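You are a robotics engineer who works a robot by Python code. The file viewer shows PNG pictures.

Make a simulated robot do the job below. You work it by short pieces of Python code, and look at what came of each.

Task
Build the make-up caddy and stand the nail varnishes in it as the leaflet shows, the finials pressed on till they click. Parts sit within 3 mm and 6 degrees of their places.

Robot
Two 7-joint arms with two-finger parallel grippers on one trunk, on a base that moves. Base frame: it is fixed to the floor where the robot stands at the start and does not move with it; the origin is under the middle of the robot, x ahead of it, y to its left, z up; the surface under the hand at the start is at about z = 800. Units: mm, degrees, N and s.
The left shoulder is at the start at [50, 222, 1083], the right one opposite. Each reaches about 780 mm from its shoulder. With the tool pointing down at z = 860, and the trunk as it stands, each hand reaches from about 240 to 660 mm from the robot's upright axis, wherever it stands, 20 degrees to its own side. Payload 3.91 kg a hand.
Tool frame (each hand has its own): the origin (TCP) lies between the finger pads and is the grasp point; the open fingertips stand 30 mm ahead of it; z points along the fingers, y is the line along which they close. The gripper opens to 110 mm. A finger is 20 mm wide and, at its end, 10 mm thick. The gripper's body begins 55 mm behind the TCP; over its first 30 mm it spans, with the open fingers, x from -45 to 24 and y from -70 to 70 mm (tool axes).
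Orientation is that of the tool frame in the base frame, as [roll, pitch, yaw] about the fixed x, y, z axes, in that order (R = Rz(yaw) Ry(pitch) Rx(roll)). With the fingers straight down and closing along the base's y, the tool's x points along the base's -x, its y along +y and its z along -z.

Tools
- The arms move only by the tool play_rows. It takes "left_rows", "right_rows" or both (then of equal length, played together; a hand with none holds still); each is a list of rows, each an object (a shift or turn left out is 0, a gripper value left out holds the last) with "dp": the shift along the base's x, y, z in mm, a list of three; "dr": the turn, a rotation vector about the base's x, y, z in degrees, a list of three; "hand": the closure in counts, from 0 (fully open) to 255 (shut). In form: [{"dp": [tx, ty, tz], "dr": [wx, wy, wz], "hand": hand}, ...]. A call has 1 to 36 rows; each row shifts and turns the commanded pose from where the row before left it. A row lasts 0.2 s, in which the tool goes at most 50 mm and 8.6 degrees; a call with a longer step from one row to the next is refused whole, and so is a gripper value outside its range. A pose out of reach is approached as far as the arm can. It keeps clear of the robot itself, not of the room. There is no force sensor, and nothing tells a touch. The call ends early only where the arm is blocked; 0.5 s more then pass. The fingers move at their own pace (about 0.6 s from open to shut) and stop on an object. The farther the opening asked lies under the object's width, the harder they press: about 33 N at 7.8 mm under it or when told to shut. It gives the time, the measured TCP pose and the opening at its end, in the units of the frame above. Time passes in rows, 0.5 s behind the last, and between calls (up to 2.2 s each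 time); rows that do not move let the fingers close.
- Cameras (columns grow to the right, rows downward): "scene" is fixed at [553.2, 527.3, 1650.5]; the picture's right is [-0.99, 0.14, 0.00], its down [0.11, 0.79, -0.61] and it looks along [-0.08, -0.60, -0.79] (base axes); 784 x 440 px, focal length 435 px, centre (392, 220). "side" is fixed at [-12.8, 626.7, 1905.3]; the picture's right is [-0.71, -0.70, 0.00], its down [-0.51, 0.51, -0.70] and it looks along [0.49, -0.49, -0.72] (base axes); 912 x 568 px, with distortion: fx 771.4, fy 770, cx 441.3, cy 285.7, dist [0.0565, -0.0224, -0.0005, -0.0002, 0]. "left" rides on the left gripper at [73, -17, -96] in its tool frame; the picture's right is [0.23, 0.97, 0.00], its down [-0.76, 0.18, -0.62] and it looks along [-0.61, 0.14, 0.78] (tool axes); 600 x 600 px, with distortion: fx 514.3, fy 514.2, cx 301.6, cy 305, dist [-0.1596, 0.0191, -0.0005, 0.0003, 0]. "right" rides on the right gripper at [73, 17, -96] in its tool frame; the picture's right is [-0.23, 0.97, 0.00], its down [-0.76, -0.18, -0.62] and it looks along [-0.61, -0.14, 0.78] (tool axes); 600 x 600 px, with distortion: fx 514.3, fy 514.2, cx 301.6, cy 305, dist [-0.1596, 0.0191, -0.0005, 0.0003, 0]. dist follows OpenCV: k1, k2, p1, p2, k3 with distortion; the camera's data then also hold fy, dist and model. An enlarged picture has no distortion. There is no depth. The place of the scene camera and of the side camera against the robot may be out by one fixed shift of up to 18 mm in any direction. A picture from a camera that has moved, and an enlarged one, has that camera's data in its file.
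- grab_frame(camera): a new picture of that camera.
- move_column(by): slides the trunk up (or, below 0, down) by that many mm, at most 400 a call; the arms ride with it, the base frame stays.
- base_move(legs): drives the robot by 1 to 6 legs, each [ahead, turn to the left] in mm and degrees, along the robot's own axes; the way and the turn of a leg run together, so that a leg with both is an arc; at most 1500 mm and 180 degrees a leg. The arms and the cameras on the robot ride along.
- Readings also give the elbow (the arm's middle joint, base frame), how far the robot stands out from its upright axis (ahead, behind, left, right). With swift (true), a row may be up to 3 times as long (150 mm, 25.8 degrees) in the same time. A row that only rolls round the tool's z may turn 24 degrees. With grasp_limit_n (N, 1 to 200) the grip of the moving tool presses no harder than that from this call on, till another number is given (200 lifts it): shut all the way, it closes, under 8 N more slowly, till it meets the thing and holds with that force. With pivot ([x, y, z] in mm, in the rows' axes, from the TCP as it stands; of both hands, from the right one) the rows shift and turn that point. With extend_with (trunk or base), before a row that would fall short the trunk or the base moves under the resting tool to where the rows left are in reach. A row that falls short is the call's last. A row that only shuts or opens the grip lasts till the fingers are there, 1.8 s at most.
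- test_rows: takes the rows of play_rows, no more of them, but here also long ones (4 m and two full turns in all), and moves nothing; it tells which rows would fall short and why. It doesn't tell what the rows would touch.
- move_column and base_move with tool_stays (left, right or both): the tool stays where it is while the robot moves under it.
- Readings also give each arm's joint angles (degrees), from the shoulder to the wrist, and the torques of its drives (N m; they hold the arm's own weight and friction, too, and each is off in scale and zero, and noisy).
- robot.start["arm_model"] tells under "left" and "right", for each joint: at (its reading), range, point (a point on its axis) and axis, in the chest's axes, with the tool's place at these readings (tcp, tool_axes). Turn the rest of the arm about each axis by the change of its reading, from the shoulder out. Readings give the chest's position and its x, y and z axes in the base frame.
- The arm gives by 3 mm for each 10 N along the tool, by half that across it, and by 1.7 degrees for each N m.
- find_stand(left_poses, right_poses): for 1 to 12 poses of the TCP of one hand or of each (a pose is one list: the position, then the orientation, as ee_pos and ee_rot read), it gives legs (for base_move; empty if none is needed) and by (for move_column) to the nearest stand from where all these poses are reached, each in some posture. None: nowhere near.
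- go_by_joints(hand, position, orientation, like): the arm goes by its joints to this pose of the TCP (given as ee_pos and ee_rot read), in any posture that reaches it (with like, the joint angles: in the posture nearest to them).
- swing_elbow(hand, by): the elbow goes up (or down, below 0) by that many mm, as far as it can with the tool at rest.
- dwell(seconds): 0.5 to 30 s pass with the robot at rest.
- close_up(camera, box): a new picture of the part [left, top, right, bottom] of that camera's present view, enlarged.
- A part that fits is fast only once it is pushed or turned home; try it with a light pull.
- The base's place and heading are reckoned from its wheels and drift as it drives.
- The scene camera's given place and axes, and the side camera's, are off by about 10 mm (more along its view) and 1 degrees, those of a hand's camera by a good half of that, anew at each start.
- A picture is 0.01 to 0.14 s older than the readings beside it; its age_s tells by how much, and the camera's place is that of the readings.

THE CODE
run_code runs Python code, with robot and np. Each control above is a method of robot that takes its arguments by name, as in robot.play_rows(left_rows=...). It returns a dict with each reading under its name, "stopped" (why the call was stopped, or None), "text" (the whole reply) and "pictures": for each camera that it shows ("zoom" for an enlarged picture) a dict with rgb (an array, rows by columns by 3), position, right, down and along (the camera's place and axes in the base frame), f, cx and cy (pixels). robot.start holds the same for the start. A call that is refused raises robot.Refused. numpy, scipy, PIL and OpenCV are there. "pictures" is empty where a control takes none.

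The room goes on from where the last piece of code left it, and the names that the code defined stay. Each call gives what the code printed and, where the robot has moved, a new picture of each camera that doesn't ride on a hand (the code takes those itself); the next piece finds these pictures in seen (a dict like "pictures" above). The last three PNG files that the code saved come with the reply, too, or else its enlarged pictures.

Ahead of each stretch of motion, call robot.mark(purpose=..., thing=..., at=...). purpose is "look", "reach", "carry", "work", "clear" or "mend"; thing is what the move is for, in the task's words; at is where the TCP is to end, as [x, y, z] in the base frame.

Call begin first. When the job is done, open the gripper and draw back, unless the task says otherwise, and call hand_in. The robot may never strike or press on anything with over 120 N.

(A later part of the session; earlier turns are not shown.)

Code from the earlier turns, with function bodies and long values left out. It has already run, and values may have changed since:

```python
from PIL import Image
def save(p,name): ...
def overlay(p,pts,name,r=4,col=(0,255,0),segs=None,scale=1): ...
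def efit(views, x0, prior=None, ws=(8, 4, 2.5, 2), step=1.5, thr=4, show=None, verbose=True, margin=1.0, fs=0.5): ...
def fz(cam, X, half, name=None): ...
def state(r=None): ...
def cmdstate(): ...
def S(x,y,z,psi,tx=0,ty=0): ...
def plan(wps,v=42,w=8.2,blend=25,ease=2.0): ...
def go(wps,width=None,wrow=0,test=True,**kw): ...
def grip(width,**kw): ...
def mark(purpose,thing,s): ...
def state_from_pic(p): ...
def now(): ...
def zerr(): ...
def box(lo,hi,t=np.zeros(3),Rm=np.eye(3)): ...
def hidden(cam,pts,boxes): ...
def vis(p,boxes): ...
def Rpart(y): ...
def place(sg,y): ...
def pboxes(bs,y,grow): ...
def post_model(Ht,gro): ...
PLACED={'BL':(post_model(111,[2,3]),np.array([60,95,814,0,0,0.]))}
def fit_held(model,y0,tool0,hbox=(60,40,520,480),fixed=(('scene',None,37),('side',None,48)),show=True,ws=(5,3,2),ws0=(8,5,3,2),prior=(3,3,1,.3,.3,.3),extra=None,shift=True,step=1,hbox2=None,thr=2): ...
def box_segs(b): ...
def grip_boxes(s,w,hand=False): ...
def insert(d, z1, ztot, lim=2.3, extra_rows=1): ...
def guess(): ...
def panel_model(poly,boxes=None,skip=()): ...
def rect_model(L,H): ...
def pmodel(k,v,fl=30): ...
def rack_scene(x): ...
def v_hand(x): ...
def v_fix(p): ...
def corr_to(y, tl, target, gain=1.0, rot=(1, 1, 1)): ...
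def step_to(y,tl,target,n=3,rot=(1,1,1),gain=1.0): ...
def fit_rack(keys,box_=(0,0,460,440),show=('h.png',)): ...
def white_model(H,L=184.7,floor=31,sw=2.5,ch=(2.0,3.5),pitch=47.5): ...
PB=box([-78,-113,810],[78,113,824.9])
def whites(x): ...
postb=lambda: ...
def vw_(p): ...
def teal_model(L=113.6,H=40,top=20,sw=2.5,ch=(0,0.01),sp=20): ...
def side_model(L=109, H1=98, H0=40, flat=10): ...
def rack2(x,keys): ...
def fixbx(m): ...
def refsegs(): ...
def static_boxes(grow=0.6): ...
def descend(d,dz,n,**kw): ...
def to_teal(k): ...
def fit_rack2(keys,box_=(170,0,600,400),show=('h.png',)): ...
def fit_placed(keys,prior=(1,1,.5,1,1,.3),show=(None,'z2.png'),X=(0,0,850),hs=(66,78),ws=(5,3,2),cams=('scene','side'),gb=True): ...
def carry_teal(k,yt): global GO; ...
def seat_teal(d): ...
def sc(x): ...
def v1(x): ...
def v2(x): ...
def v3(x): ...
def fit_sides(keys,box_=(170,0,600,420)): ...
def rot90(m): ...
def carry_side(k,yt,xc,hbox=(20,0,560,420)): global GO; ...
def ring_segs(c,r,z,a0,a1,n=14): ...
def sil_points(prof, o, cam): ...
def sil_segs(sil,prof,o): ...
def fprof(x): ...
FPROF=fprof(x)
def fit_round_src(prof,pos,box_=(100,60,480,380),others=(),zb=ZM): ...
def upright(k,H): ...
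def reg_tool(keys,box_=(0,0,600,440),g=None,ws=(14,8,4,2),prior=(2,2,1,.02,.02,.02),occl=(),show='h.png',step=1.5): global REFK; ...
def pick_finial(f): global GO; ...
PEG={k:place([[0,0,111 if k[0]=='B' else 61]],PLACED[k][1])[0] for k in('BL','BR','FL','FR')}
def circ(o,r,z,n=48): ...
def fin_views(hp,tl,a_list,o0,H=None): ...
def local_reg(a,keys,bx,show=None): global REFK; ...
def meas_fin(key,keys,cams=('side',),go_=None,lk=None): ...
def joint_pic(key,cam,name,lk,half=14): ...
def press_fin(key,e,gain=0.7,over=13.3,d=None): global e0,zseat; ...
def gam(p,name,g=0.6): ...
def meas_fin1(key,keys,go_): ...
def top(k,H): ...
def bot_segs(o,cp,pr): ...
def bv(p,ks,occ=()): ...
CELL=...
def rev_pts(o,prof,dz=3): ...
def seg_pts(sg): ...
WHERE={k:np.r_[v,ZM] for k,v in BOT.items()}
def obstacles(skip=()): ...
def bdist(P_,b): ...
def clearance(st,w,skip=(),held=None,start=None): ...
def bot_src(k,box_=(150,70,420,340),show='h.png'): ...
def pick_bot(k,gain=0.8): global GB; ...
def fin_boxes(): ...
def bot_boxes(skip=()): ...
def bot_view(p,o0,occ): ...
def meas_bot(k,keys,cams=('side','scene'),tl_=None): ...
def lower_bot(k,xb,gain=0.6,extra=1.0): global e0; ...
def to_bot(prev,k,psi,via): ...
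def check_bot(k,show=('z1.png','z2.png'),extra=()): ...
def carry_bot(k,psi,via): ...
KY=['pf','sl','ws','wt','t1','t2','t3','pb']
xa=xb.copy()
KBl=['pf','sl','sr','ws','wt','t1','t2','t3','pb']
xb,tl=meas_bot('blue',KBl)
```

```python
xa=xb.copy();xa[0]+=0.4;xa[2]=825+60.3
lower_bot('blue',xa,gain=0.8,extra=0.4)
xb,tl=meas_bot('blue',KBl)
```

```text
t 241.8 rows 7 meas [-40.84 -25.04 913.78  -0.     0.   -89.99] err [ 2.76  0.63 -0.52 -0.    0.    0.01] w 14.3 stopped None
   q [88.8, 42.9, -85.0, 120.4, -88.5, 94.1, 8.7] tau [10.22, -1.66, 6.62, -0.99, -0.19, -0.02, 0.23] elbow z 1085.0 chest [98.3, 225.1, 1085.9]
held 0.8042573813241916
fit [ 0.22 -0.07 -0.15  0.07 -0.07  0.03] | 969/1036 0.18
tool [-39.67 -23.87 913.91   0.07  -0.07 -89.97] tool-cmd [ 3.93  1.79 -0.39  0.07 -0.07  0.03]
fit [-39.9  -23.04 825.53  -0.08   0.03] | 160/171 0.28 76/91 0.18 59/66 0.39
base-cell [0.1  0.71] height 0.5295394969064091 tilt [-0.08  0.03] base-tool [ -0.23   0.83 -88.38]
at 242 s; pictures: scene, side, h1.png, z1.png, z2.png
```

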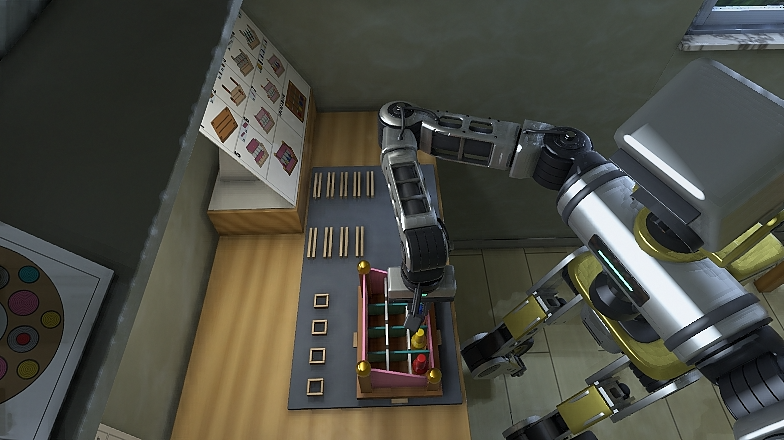

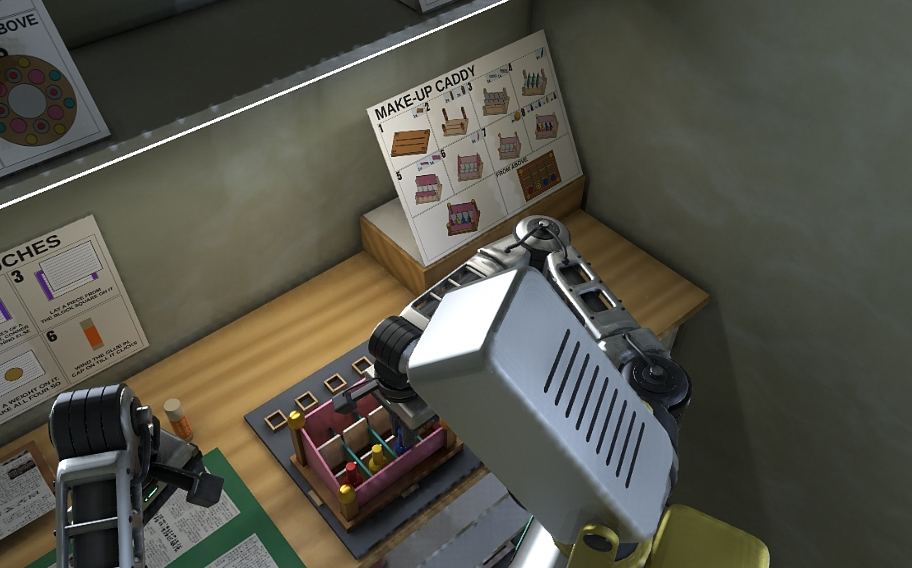

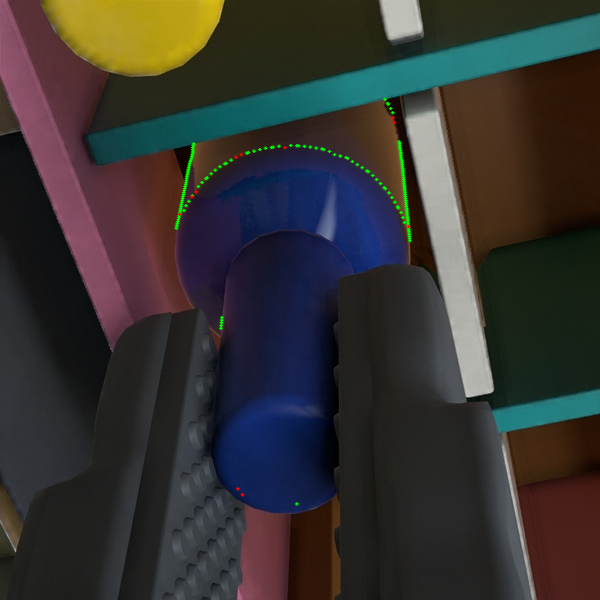

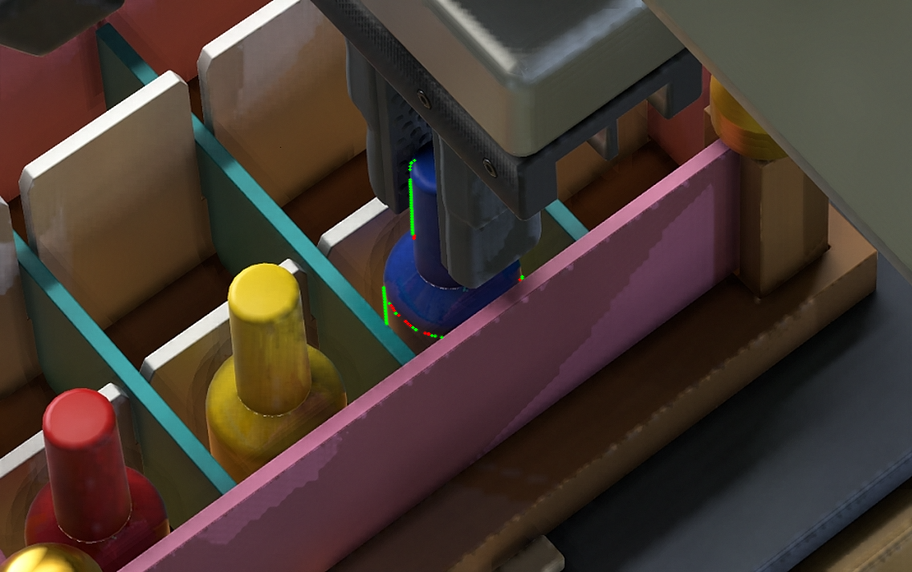

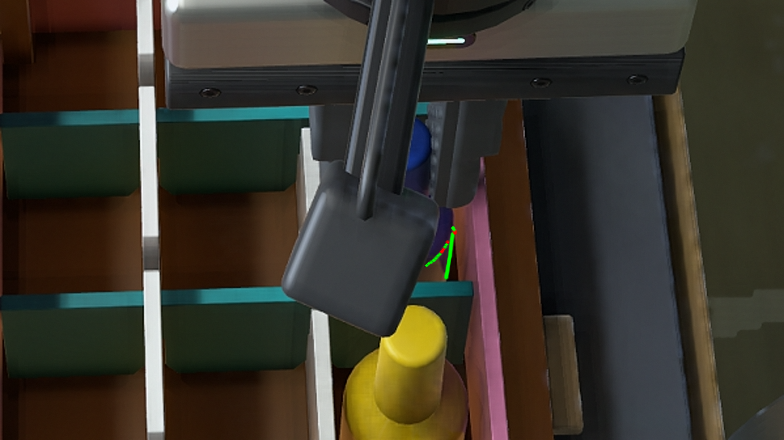

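```python
tl=to_bot('blue','purple',-105,[])
check_bot('blue')
```

```text
t 242.3 rows 1 meas [-41.12 -25.27 912.98  -0.     0.   -89.99] err [ 2.49  0.4  -1.32 -0.    0.    0.01] w 22.8 stopped None
   q [88.7, 42.9, -85.1, 120.4, -88.7, 93.9, 8.7] tau [10.2, -0.8, 6.94, -1.52, -0.07, -0.02, 0.17] elbow z 1082.1 chest [98.2, 225.1, 1085.9]
[(12.6, 'purple', [-27.0, -416.0, 928.0, -105.0]), (26.2, 'finFR', [-40.0, -108.0, 957.0, -93.0]), (26.3, 'blue', [-43.0, -38.0, 958.0, -90.0]), (29.8, 'sr', [-40.0, -108.0, 957.0, -93.0]), (44.2, 'wt', [-41.0, -100.0, 957.0, -93.0])]
13
t 245.3 rows 13 meas [ -25.38 -419.43  927.68   -0.24    0.27 -104.79] err [ 2.   -3.42 -0.32 -0.24  0.27  0.21] w 31.0 stopped None
   q [89.5, 113.7, -82.6, 116.9, -86.7, 96.5, -50.5] tau [0.99, -1.48, 6.88, -1.72, -0.17, -0.07, 0.26] elbow z 1085.3 chest [98.2, 225.6, 1080.8]
fit [-0.37  0.32 -0.79] | 276/312 0.37
tool [ -24.62 -417.43  926.6     0.      0.   -105.  ] tool-cmd [ 2.75 -1.41 -1.4   0.    0.    0.  ] bottle-tool [-0.75  1.11]
fit [-40.08 -22.79] | 117/150 0.42 223/270 0.33
blue off by [-0.08  0.96]
at 245 s; pictures: scene, side, h.png, z1.png, z2.png
```

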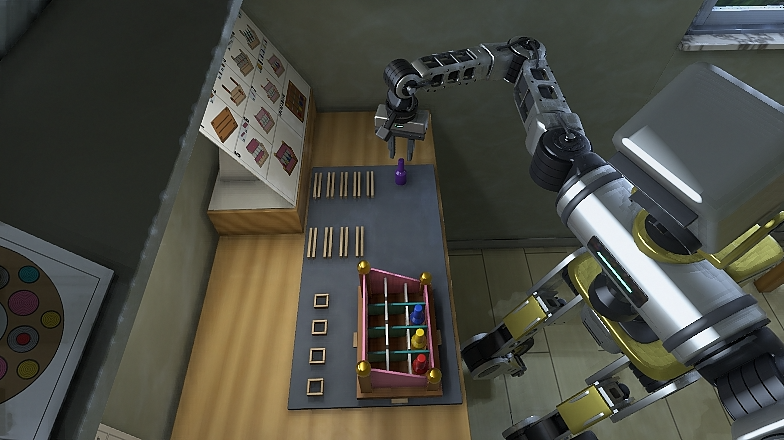

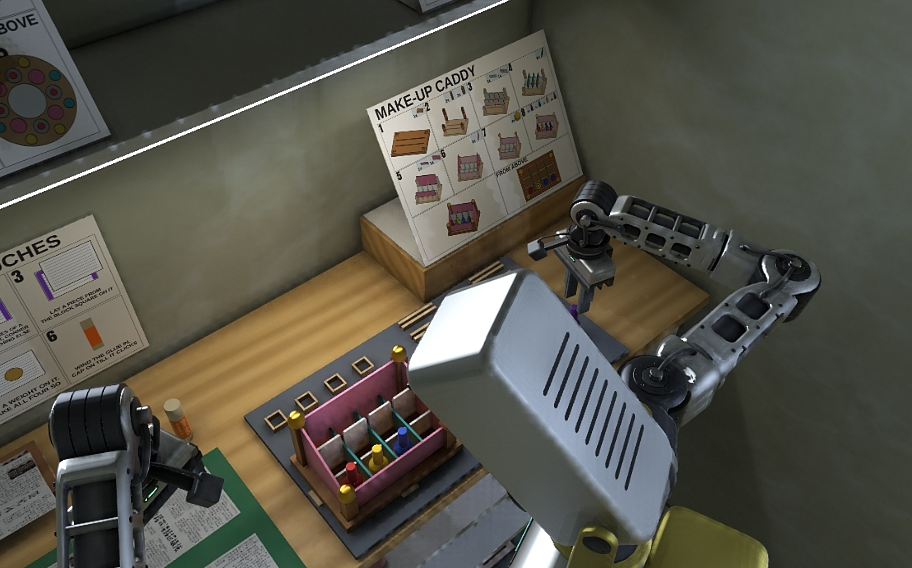

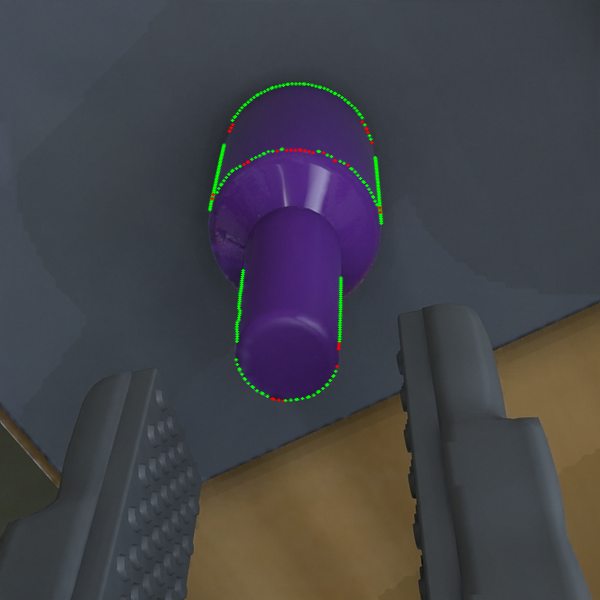

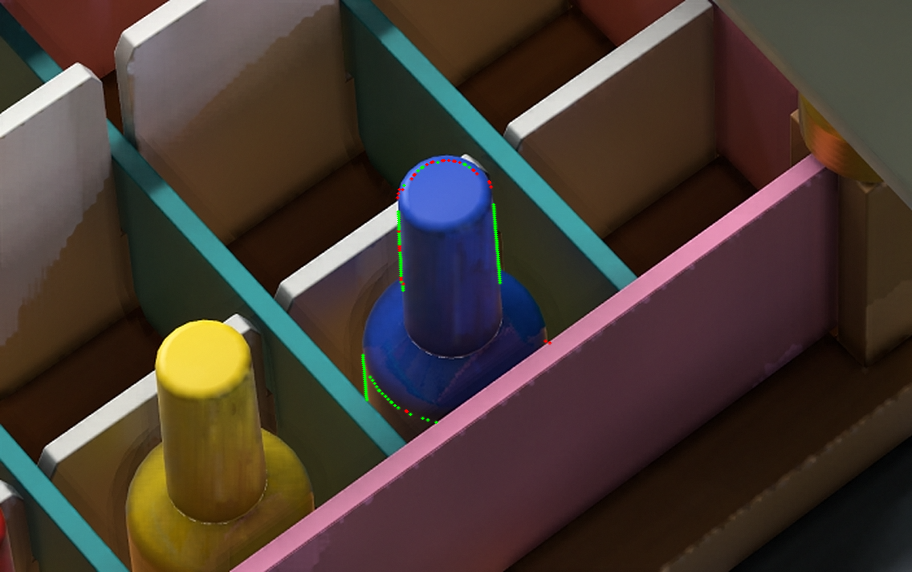

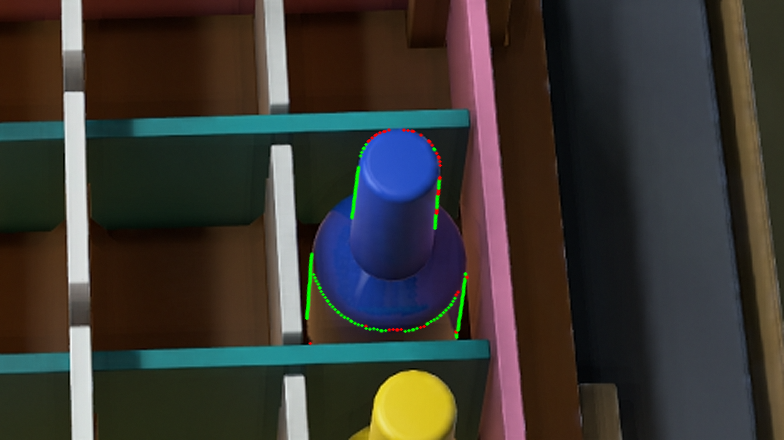

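```python
carry_bot('purple',-110,[S(-28,-340,1000,-107),S(-38,-150,1010,-110)])
KP=['pf','sr','ws','wt','t2','t3','pb']
xb,tl=meas_bot('purple',KP)
```

```text
t 246.3 rows 3 meas [ -26.51 -416.33  897.08   -0.24    0.27 -104.79] err [ 1.46 -1.21 -2.02 -0.24  0.27  0.21] w 31.0 stopped None
   q [87.3, 113.9, -87.2, 117.4, -88.9, 90.0, -50.3] tau [1.11, 0.17, 6.99, -1.64, -0.14, -0.07, 0.21] elbow z 1086.7 chest [98.3, 225.6, 1080.8]
t 246.9 rows 1 meas [ -26.61 -416.35  897.18   -0.24    0.27 -104.79] err [ 1.36 -1.22 -1.92 -0.24  0.27  0.21] w 13.8 stopped None
   q [87.3, 113.9, -87.2, 117.4, -88.9, 90.0, -50.3] tau [1.57, -0.28, 6.61, -1.43, -0.13, -0.09, 0.17] elbow z 1086.7 chest [98.3, 225.6, 1080.8]
GB 87.7958427325085
[(2.2, 'finFR', [-42.0, -72.0, 975.0, -110.0]), (10.8, 'sr', [-42.0, -72.0, 975.0, -110.0]), (12.0, 'FR', [-42.0, -72.0, 975.0, -110.0]), (12.0, 'pf', [-42.0, -72.0, 975.0, -110.0]), (18.9, 'ws', [-42.0, -72.0, 975.0, -110.0])]
12
t 249.7 rows 12 meas [ -40.33  -73.05  974.08   -0.03    0.22 -109.69] err [ 2.17 -1.5  -0.92 -0.03  0.22  0.31] w 13.8 stopped None
   q [92.2, 51.5, -75.9, 124.0, -79.7, 102.2, 24.8] tau [9.3, -0.65, 6.32, -2.06, -0.13, -0.08, 0.14] elbow z 1097.4 chest [97.8, 224.8, 1086.4]
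fit [ 0.84 -0.42 -0.49  0.01  0.1   0.34] | 879/938 0.13
tool [ -38.23  -71.71  973.6     0.01    0.1  -109.66] tool-cmd [ 4.27 -0.16 -1.4   0.01  0.1   0.34]
fit [-39.47 -71.95 887.59   0.4    0.75] | 190/224 0.38 143/161 0.29 200/229 0.39
base-cell [ 0.53 -0.7 ] height 62.593888279887665 tilt [0.4  0.75] base-tool [ -1.24  -0.24 -86.01]
at 250 s; pictures: scene, side, h1.png, z1.png, z2.png
```

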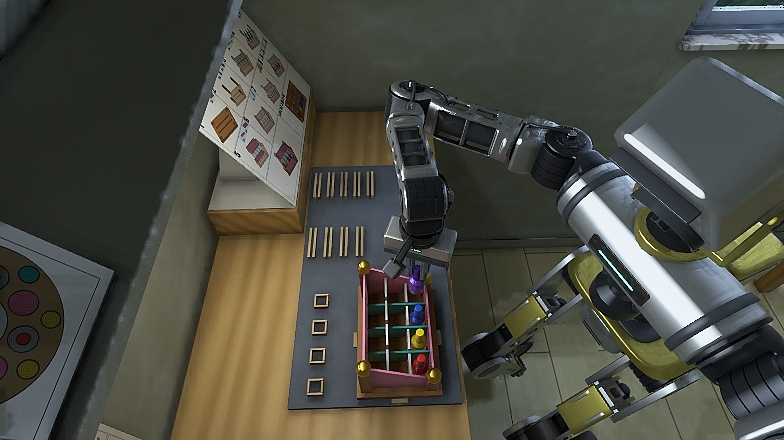

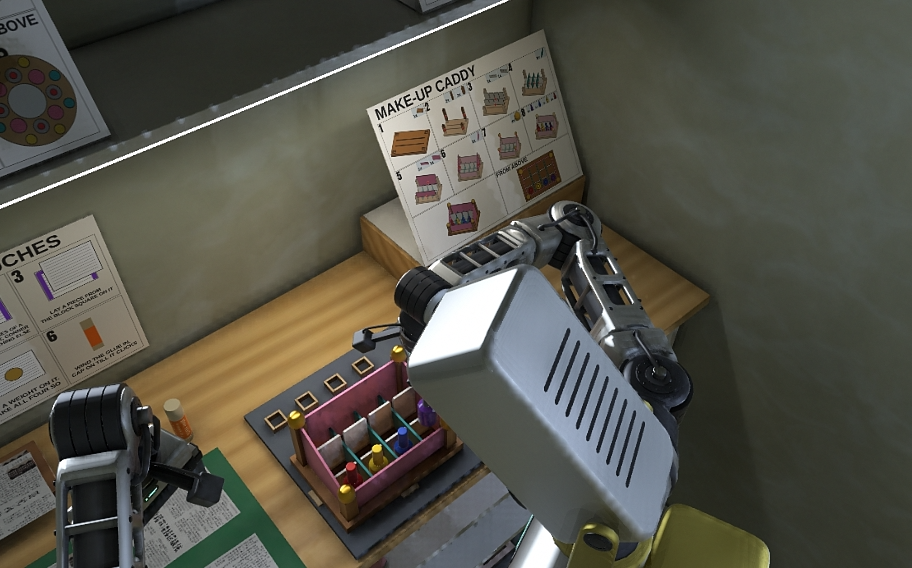

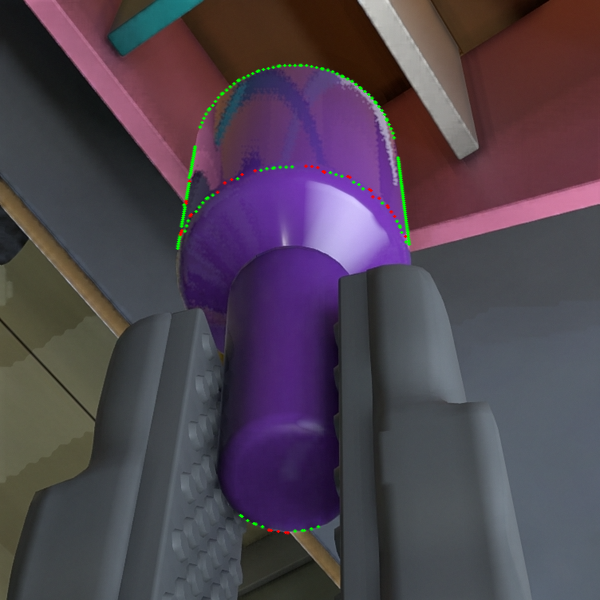

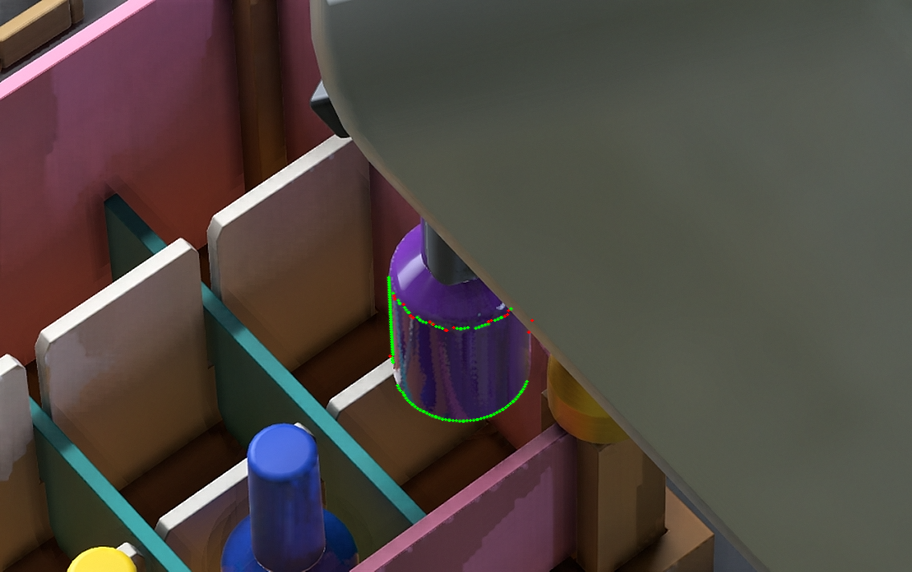

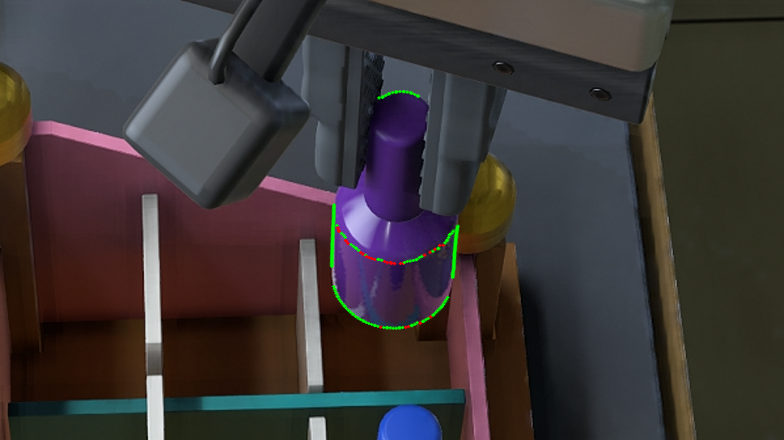

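```python
xa=xb.copy();xa[0]+=0.3;xa[1]+=0.3;xa[2]=825+61.7
lower_bot('purple',xa,gain=0.7,extra=0.4)
xb,tl=meas_bot('purple',KP)
```

```text
t 251.2 rows 7 meas [ -40.62  -72.18  912.28    0.03    0.09 -109.69] err [ 2.46 -0.91 -0.62  0.03  0.09  0.31] w 13.8 stopped None
   q [85.7, 52.9, -81.8, 126.2, -89.2, 95.3, 24.2] tau [7.12, 0.1, 5.21, -1.51, -0.22, 0.19, 0.14] elbow z 1073.5 chest [97.5, 225.1, 1086.8]
held 0.7342319738302194
fit [ 0.92 -0.5  -0.12  0.01  0.11  0.4 ] | 832/878 0.22
tool [ -38.49  -71.3   912.61    0.01    0.11 -109.6 ] tool-cmd [ 4.59 -0.03 -0.29  0.01  0.11  0.4 ]
fit [-39.5  -71.43 825.35   0.68   0.44] | 104/116 0.31 44/48 0.17 159/170 0.32
base-cell [ 0.5  -0.18] height 0.353516646953949 tilt [0.68 0.44] base-tool [ -1.01  -0.13 -87.25]
at 251 s; pictures: scene, side, h1.png, z1.png, z2.png
```

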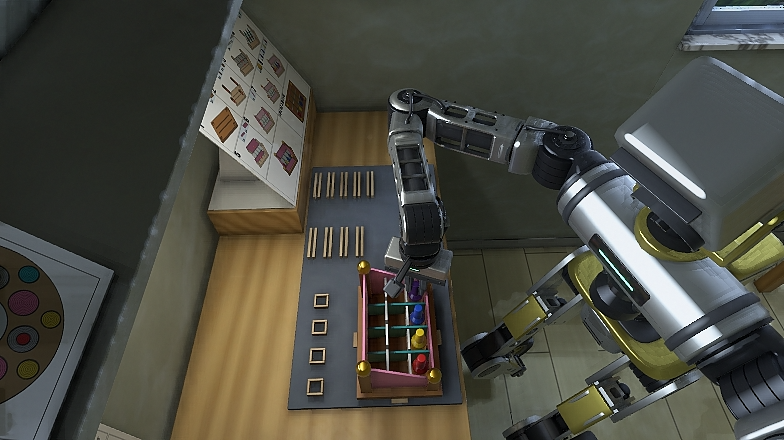

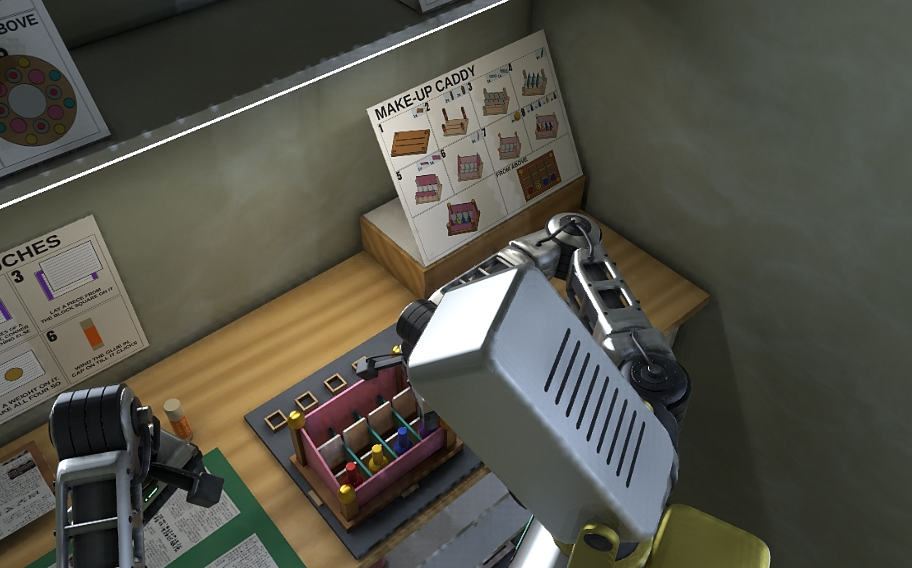

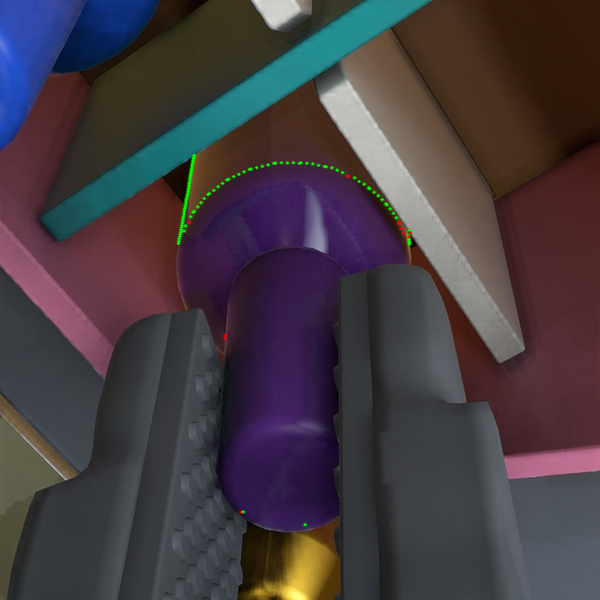

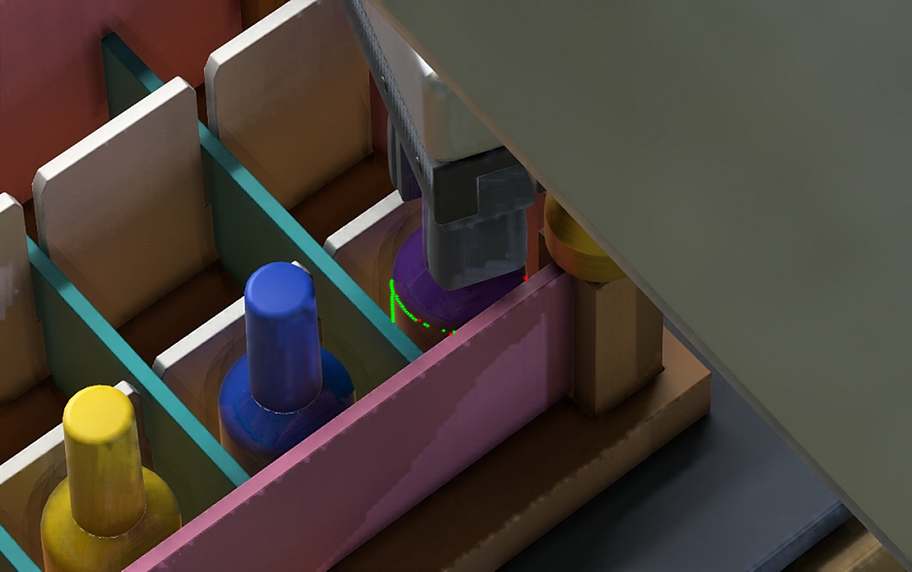

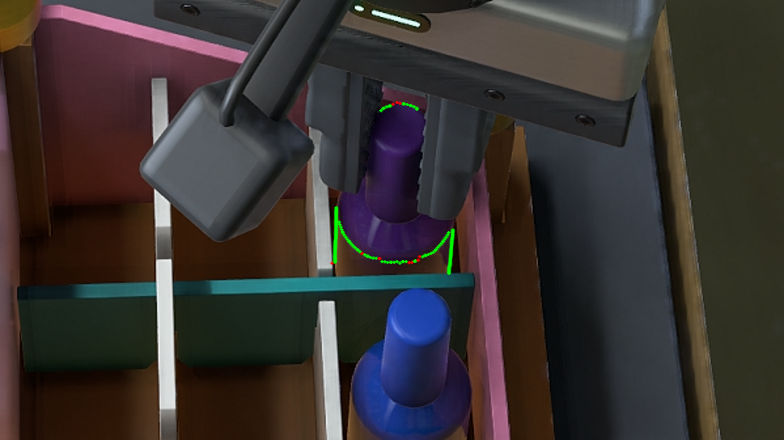

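```python
WHERE['purple']=np.r_[CELL['purple'],825]
c=cmdstate();end=S(-40,-220,1030,-110);mark('clear','purple nail varnish',end[:3]);grip(22)
wps=[S(c[0],c[1],995,-110),end];st=plan(wps,blend=25);print(np.round(st[:,:3]))
wr=int(np.argmax(st[:,2]>985))+1
go(wps,blend=25,width=110,wrow=wr)
for k in CELL: check_bot(k,show=(None,None))
fz('side',np.array([0,0,870.]),95,'z1.png');fz('scene',np.array([0,0,870.]),75,'z2.png')
```

```text
t 251.8 rows 1 meas [ -40.14  -72.03  911.48    0.13    0.06 -109.69] err [ 2.95 -0.76 -1.42  0.13  0.06  0.31] w 22.0 stopped None
   q [85.4, 53.0, -81.9, 126.3, -89.5, 95.0, 24.1] tau [9.28, -0.93, 6.93, -1.99, -0.03, -0.01, 0.15] elbow z 1073.4 chest [97.7, 225.0, 1086.6]
[[ -43.  -71.  929.]
 [ -43.  -71.  966.]
 [ -43.  -89.  999.]
 [ -42. -129. 1009.]
 [ -41. -169. 1018.]
 [ -40. -204. 1026.]
 [ -40. -220. 1030.]]
t 253.7 rows 7 meas [ -37.78 -220.82 1027.18    0.1     0.28 -109.79] err [ 2.22 -0.82 -2.82  0.1   0.28  0.21] w 110.1 stopped None
   q [95.7, 80.5, -66.1, 127.7, -69.8, 112.3, 2.5] tau [5.51, -2.61, 5.99, -3.42, -0.2, 0.07, 0.26] elbow z 1097.6 chest [97.8, 225.0, 1086.6]
fit [-39.01  70.89] | 89/118 0.53 162/220 0.32
red off by [ 0.99 -0.36]
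fit [-39.66  24.49] | 123/152 0.37 228/268 0.25
yellow off by [0.34 0.74]
fit [-40.08 -22.8 ] | 118/150 0.43 223/270 0.30
blue off by [-0.08  0.95]
fit [-39.7  -71.48] | 127/150 0.64 209/262 0.25
purple off by [ 0.3  -0.23]
at 254 s; pictures: scene, side, z1.png, z2.png
```

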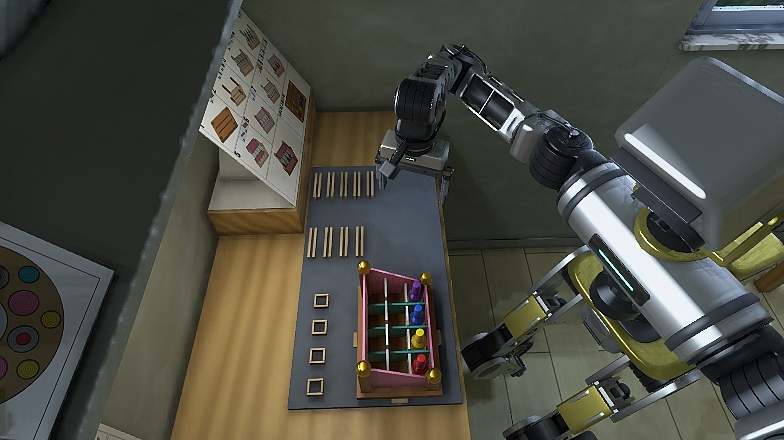

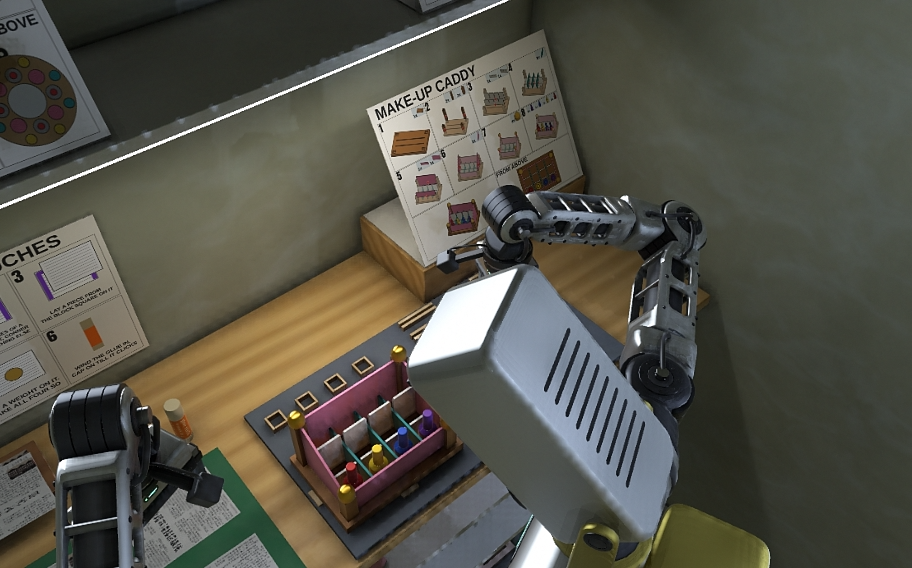

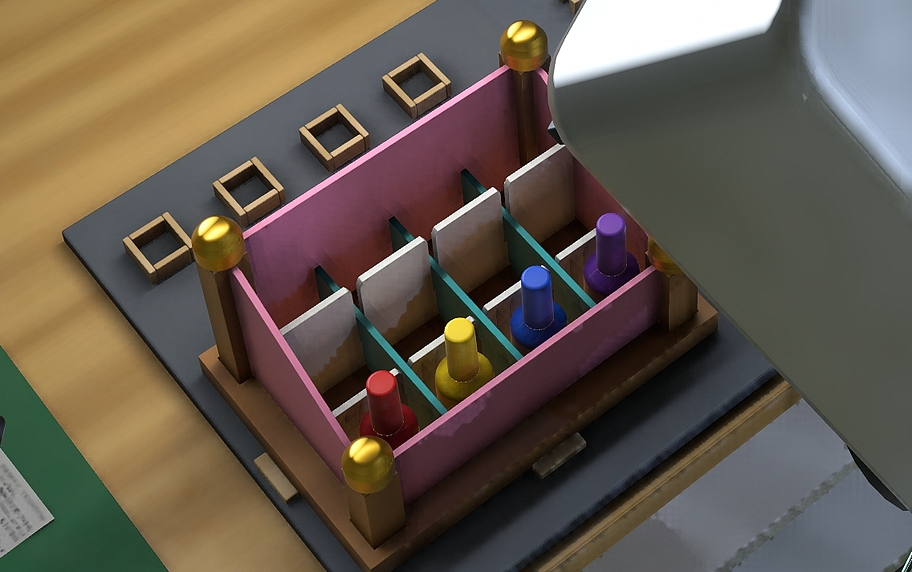

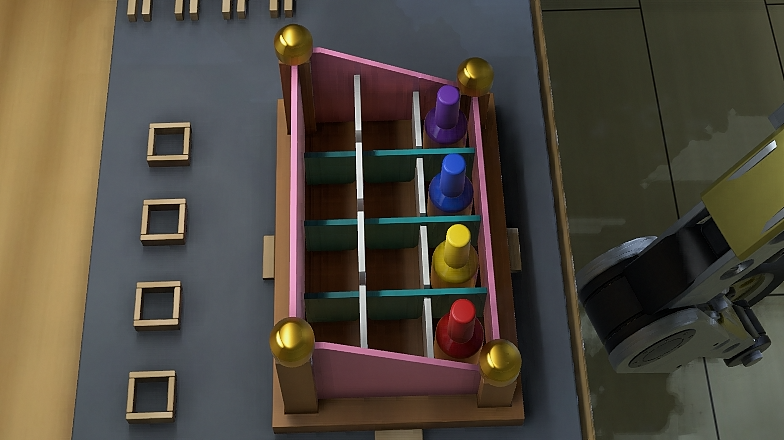

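```python
keys=list(PLACED);pics=[fz('scene',[0,0,865],72),fz('side',[0,0,865],88)];ex=fin_boxes()+bot_boxes()+grip_boxes(state(),110)
for grp in(['BL','BR','FL','FR'],['pb','pf','sl','sr'],['wt','ws','t1','t2','t3']):
    def v(p):
        def f(x):
            ms=[(PLACED[k][0],PLACED[k][1]+x[6*i:6*i+6]) for i,k in enumerate(grp)]
            bx=[b_ for m,y_ in ms for b_ in pboxes(m['bx'],y_,-.12)]+[b_ for k,(m,y_) in PLACED.items() if k not in grp for b_ in pboxes(m['bx'],y_,0.5)]+[PB]+ex
            return vis(p,bx),np.concatenate([place(m['sg'],y_) for m,y_ in ms])
        return f
    x=efit([v(p) for p in pics],np.zeros(6*len(grp)),prior=[.5,.5,.5,.5,.5,.3]*len(grp),ws=(5,3,2),step=1.5,thr=3,verbose=False)
    print(' '.join('%d/%d'%((np.abs(r)<1).sum(),len(r)) for r in efit.rr))
    for i,k in enumerate(grp): print(k,np.round(PLACED[k][1]+x[6*i:6*i+6],1))
for k,qq in PEG.items():
    o0=qq+[0,0,1.2];ps=[fz('scene',o0+[0,0,10],18)]+([fz('side',o0+[0,0,10],22)] if k!='FR' else [])
    def mk(p):
        sil=sil_points(FPROF,o0,np.array(p['position']));return lambda x:(p,sil_segs(sil,FPROF,x))
    x=efit([mk(p) for p in ps],o0,prior=[1,1,1],ws=(7,4,3),step=0.5,margin=0.2,thr=2,fs=2,verbose=False)
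    print('finial',k,np.round(x,1))
ims=[fz('scene',PEG[k]+[0,0,3],18)['rgb'][:,190:594] for k in('BL','BR','FL','FR')]
Image.fromarray(np.clip((np.vstack([np.hstack(ims[:2]),np.hstack(ims[2:])])/255.)**0.65*255,0,255).astype(np.uint8)).save('z1.png')
```

```text
285/336 314/333
BL [ 59.8  94.8 814.8  -0.1   0.    0.1]
BR [ 60.2 -95.3 814.6  -0.3  -0.2  -0.5]
FL [-59.8  95.3 815.   -0.1  -0.1  -0.2]
FR [-59.9 -95.1 814.2   0.   -0.   -0.2]
913/922 745/757
pb [ 60.   -0.1 825.6  -0.    0.   -0. ]
pf [-59.7   0.2 825.6   0.    0.    0.1]
sl [  1.   95.3 825.1   0.3   0.5  -0.1]
sr [  0.5 -94.6 826.    0.1   0.3  -0.3]
1722/1838 1085/1112
wt [ 20.1  -0.2 814.9   0.   -0.    0. ]
ws [-22.3  -0.1 814.8  -0.    2.5  -0. ]
t1 [ -0.3  47.2 825.    0.4  -0.2   0. ]
t2 [ -0.2  -0.3 825.1   0.1  -0.2   0.1]
t3 [ -0.1 -47.9 825.1  -0.2  -0.2   0. ]
finial BL [ 59.7  95.1 927. ]
finial BR [ 60.3 -95.2 926.8]
finial FL [-59.8  95.4 877.3]
finial FR [-60.1 -95.3 875.9]
at 254 s; pictures: z1.png
```

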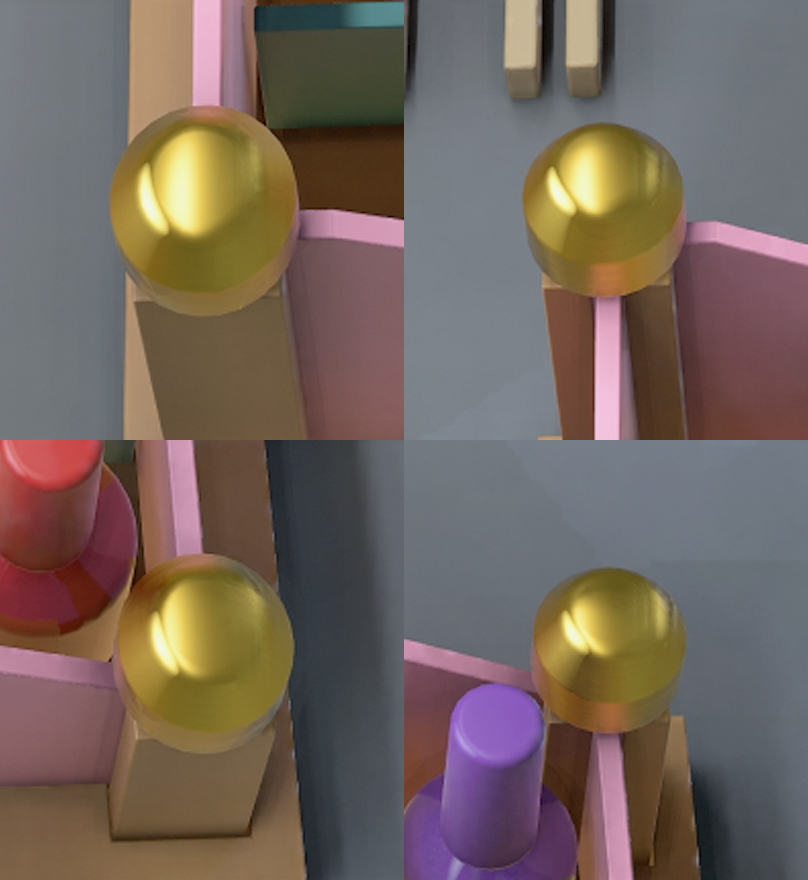

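```python
m,y_=PLACED['ws']
a=fz('scene',[-20,0,845],45);b=dict(a);b['rgb']=np.clip((a['rgb']/255.)**0.65*255,0,255).astype(np.uint8)
segs=place(m['sg'],y_);save(b,'z1.png');overlay(b,None,'z2.png',segs=list(segs))
def v(p):
    def f(x):
        yy=y_+np.r_[x[0],x[1],0,0,x[2],0];bx=pboxes(m['bx'],yy,-.12)+[b_ for k,(m2,y2) in PLACED.items() if k!='ws' for b_ in pboxes(m2['bx'],y2,0.5)]+[PB]+ex
        return vis(p,bx),place(m['sg'],yy)
    return f
x=efit([v(a),v(fz('side',[-20,0,850],60))],np.zeros(3),ws=(3,2),step=1,thr=3,show=[None,'z3.png'])
```

```text
fit [-0.07 -0.01  0.23] | 369/389 0.17 181/182 0.19
at 254 s; pictures: z1.png, z2.png, z3.png
```

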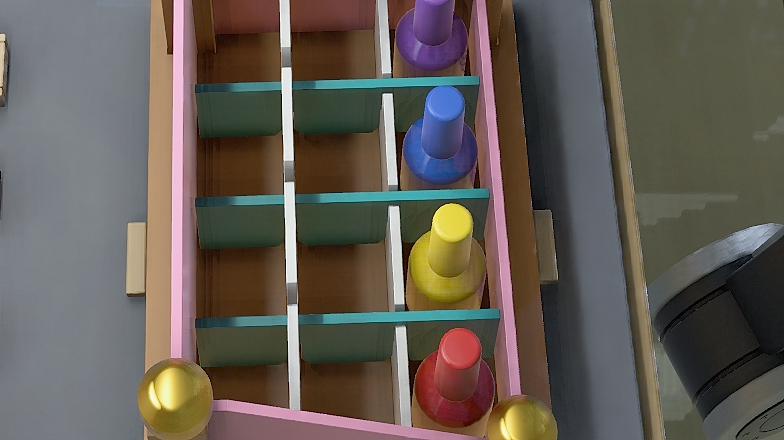

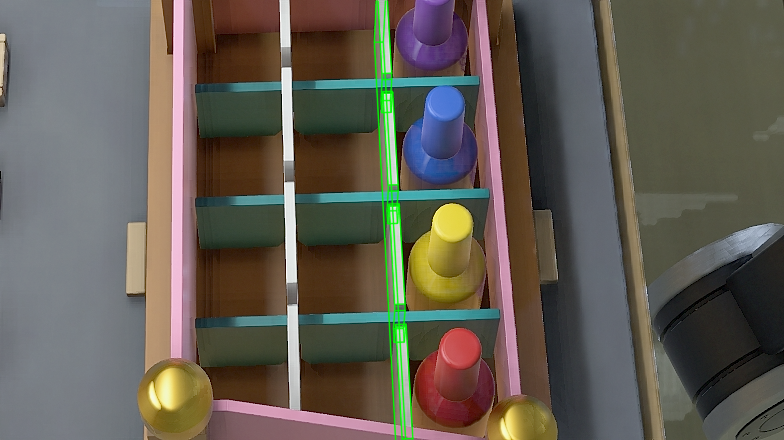

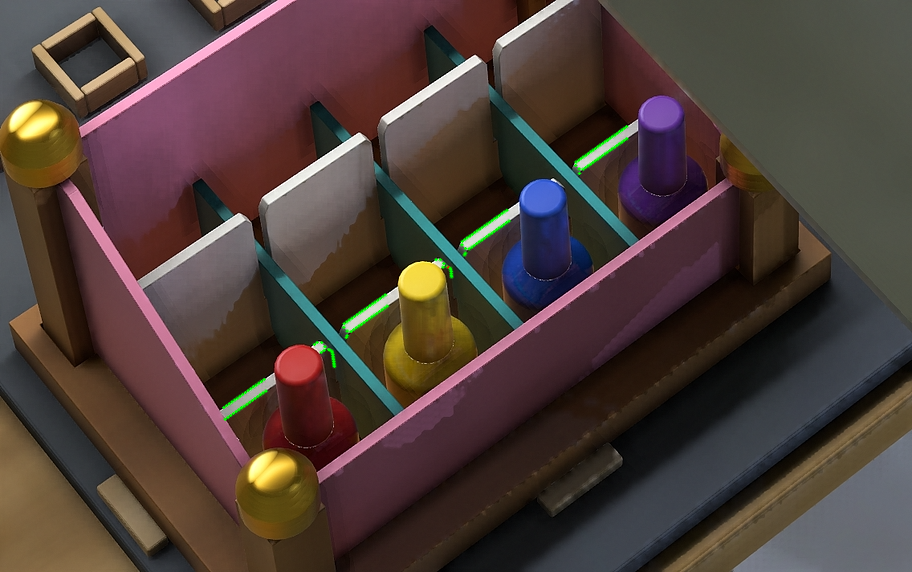

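Request:
hand_in()

```text
Handed in.
```

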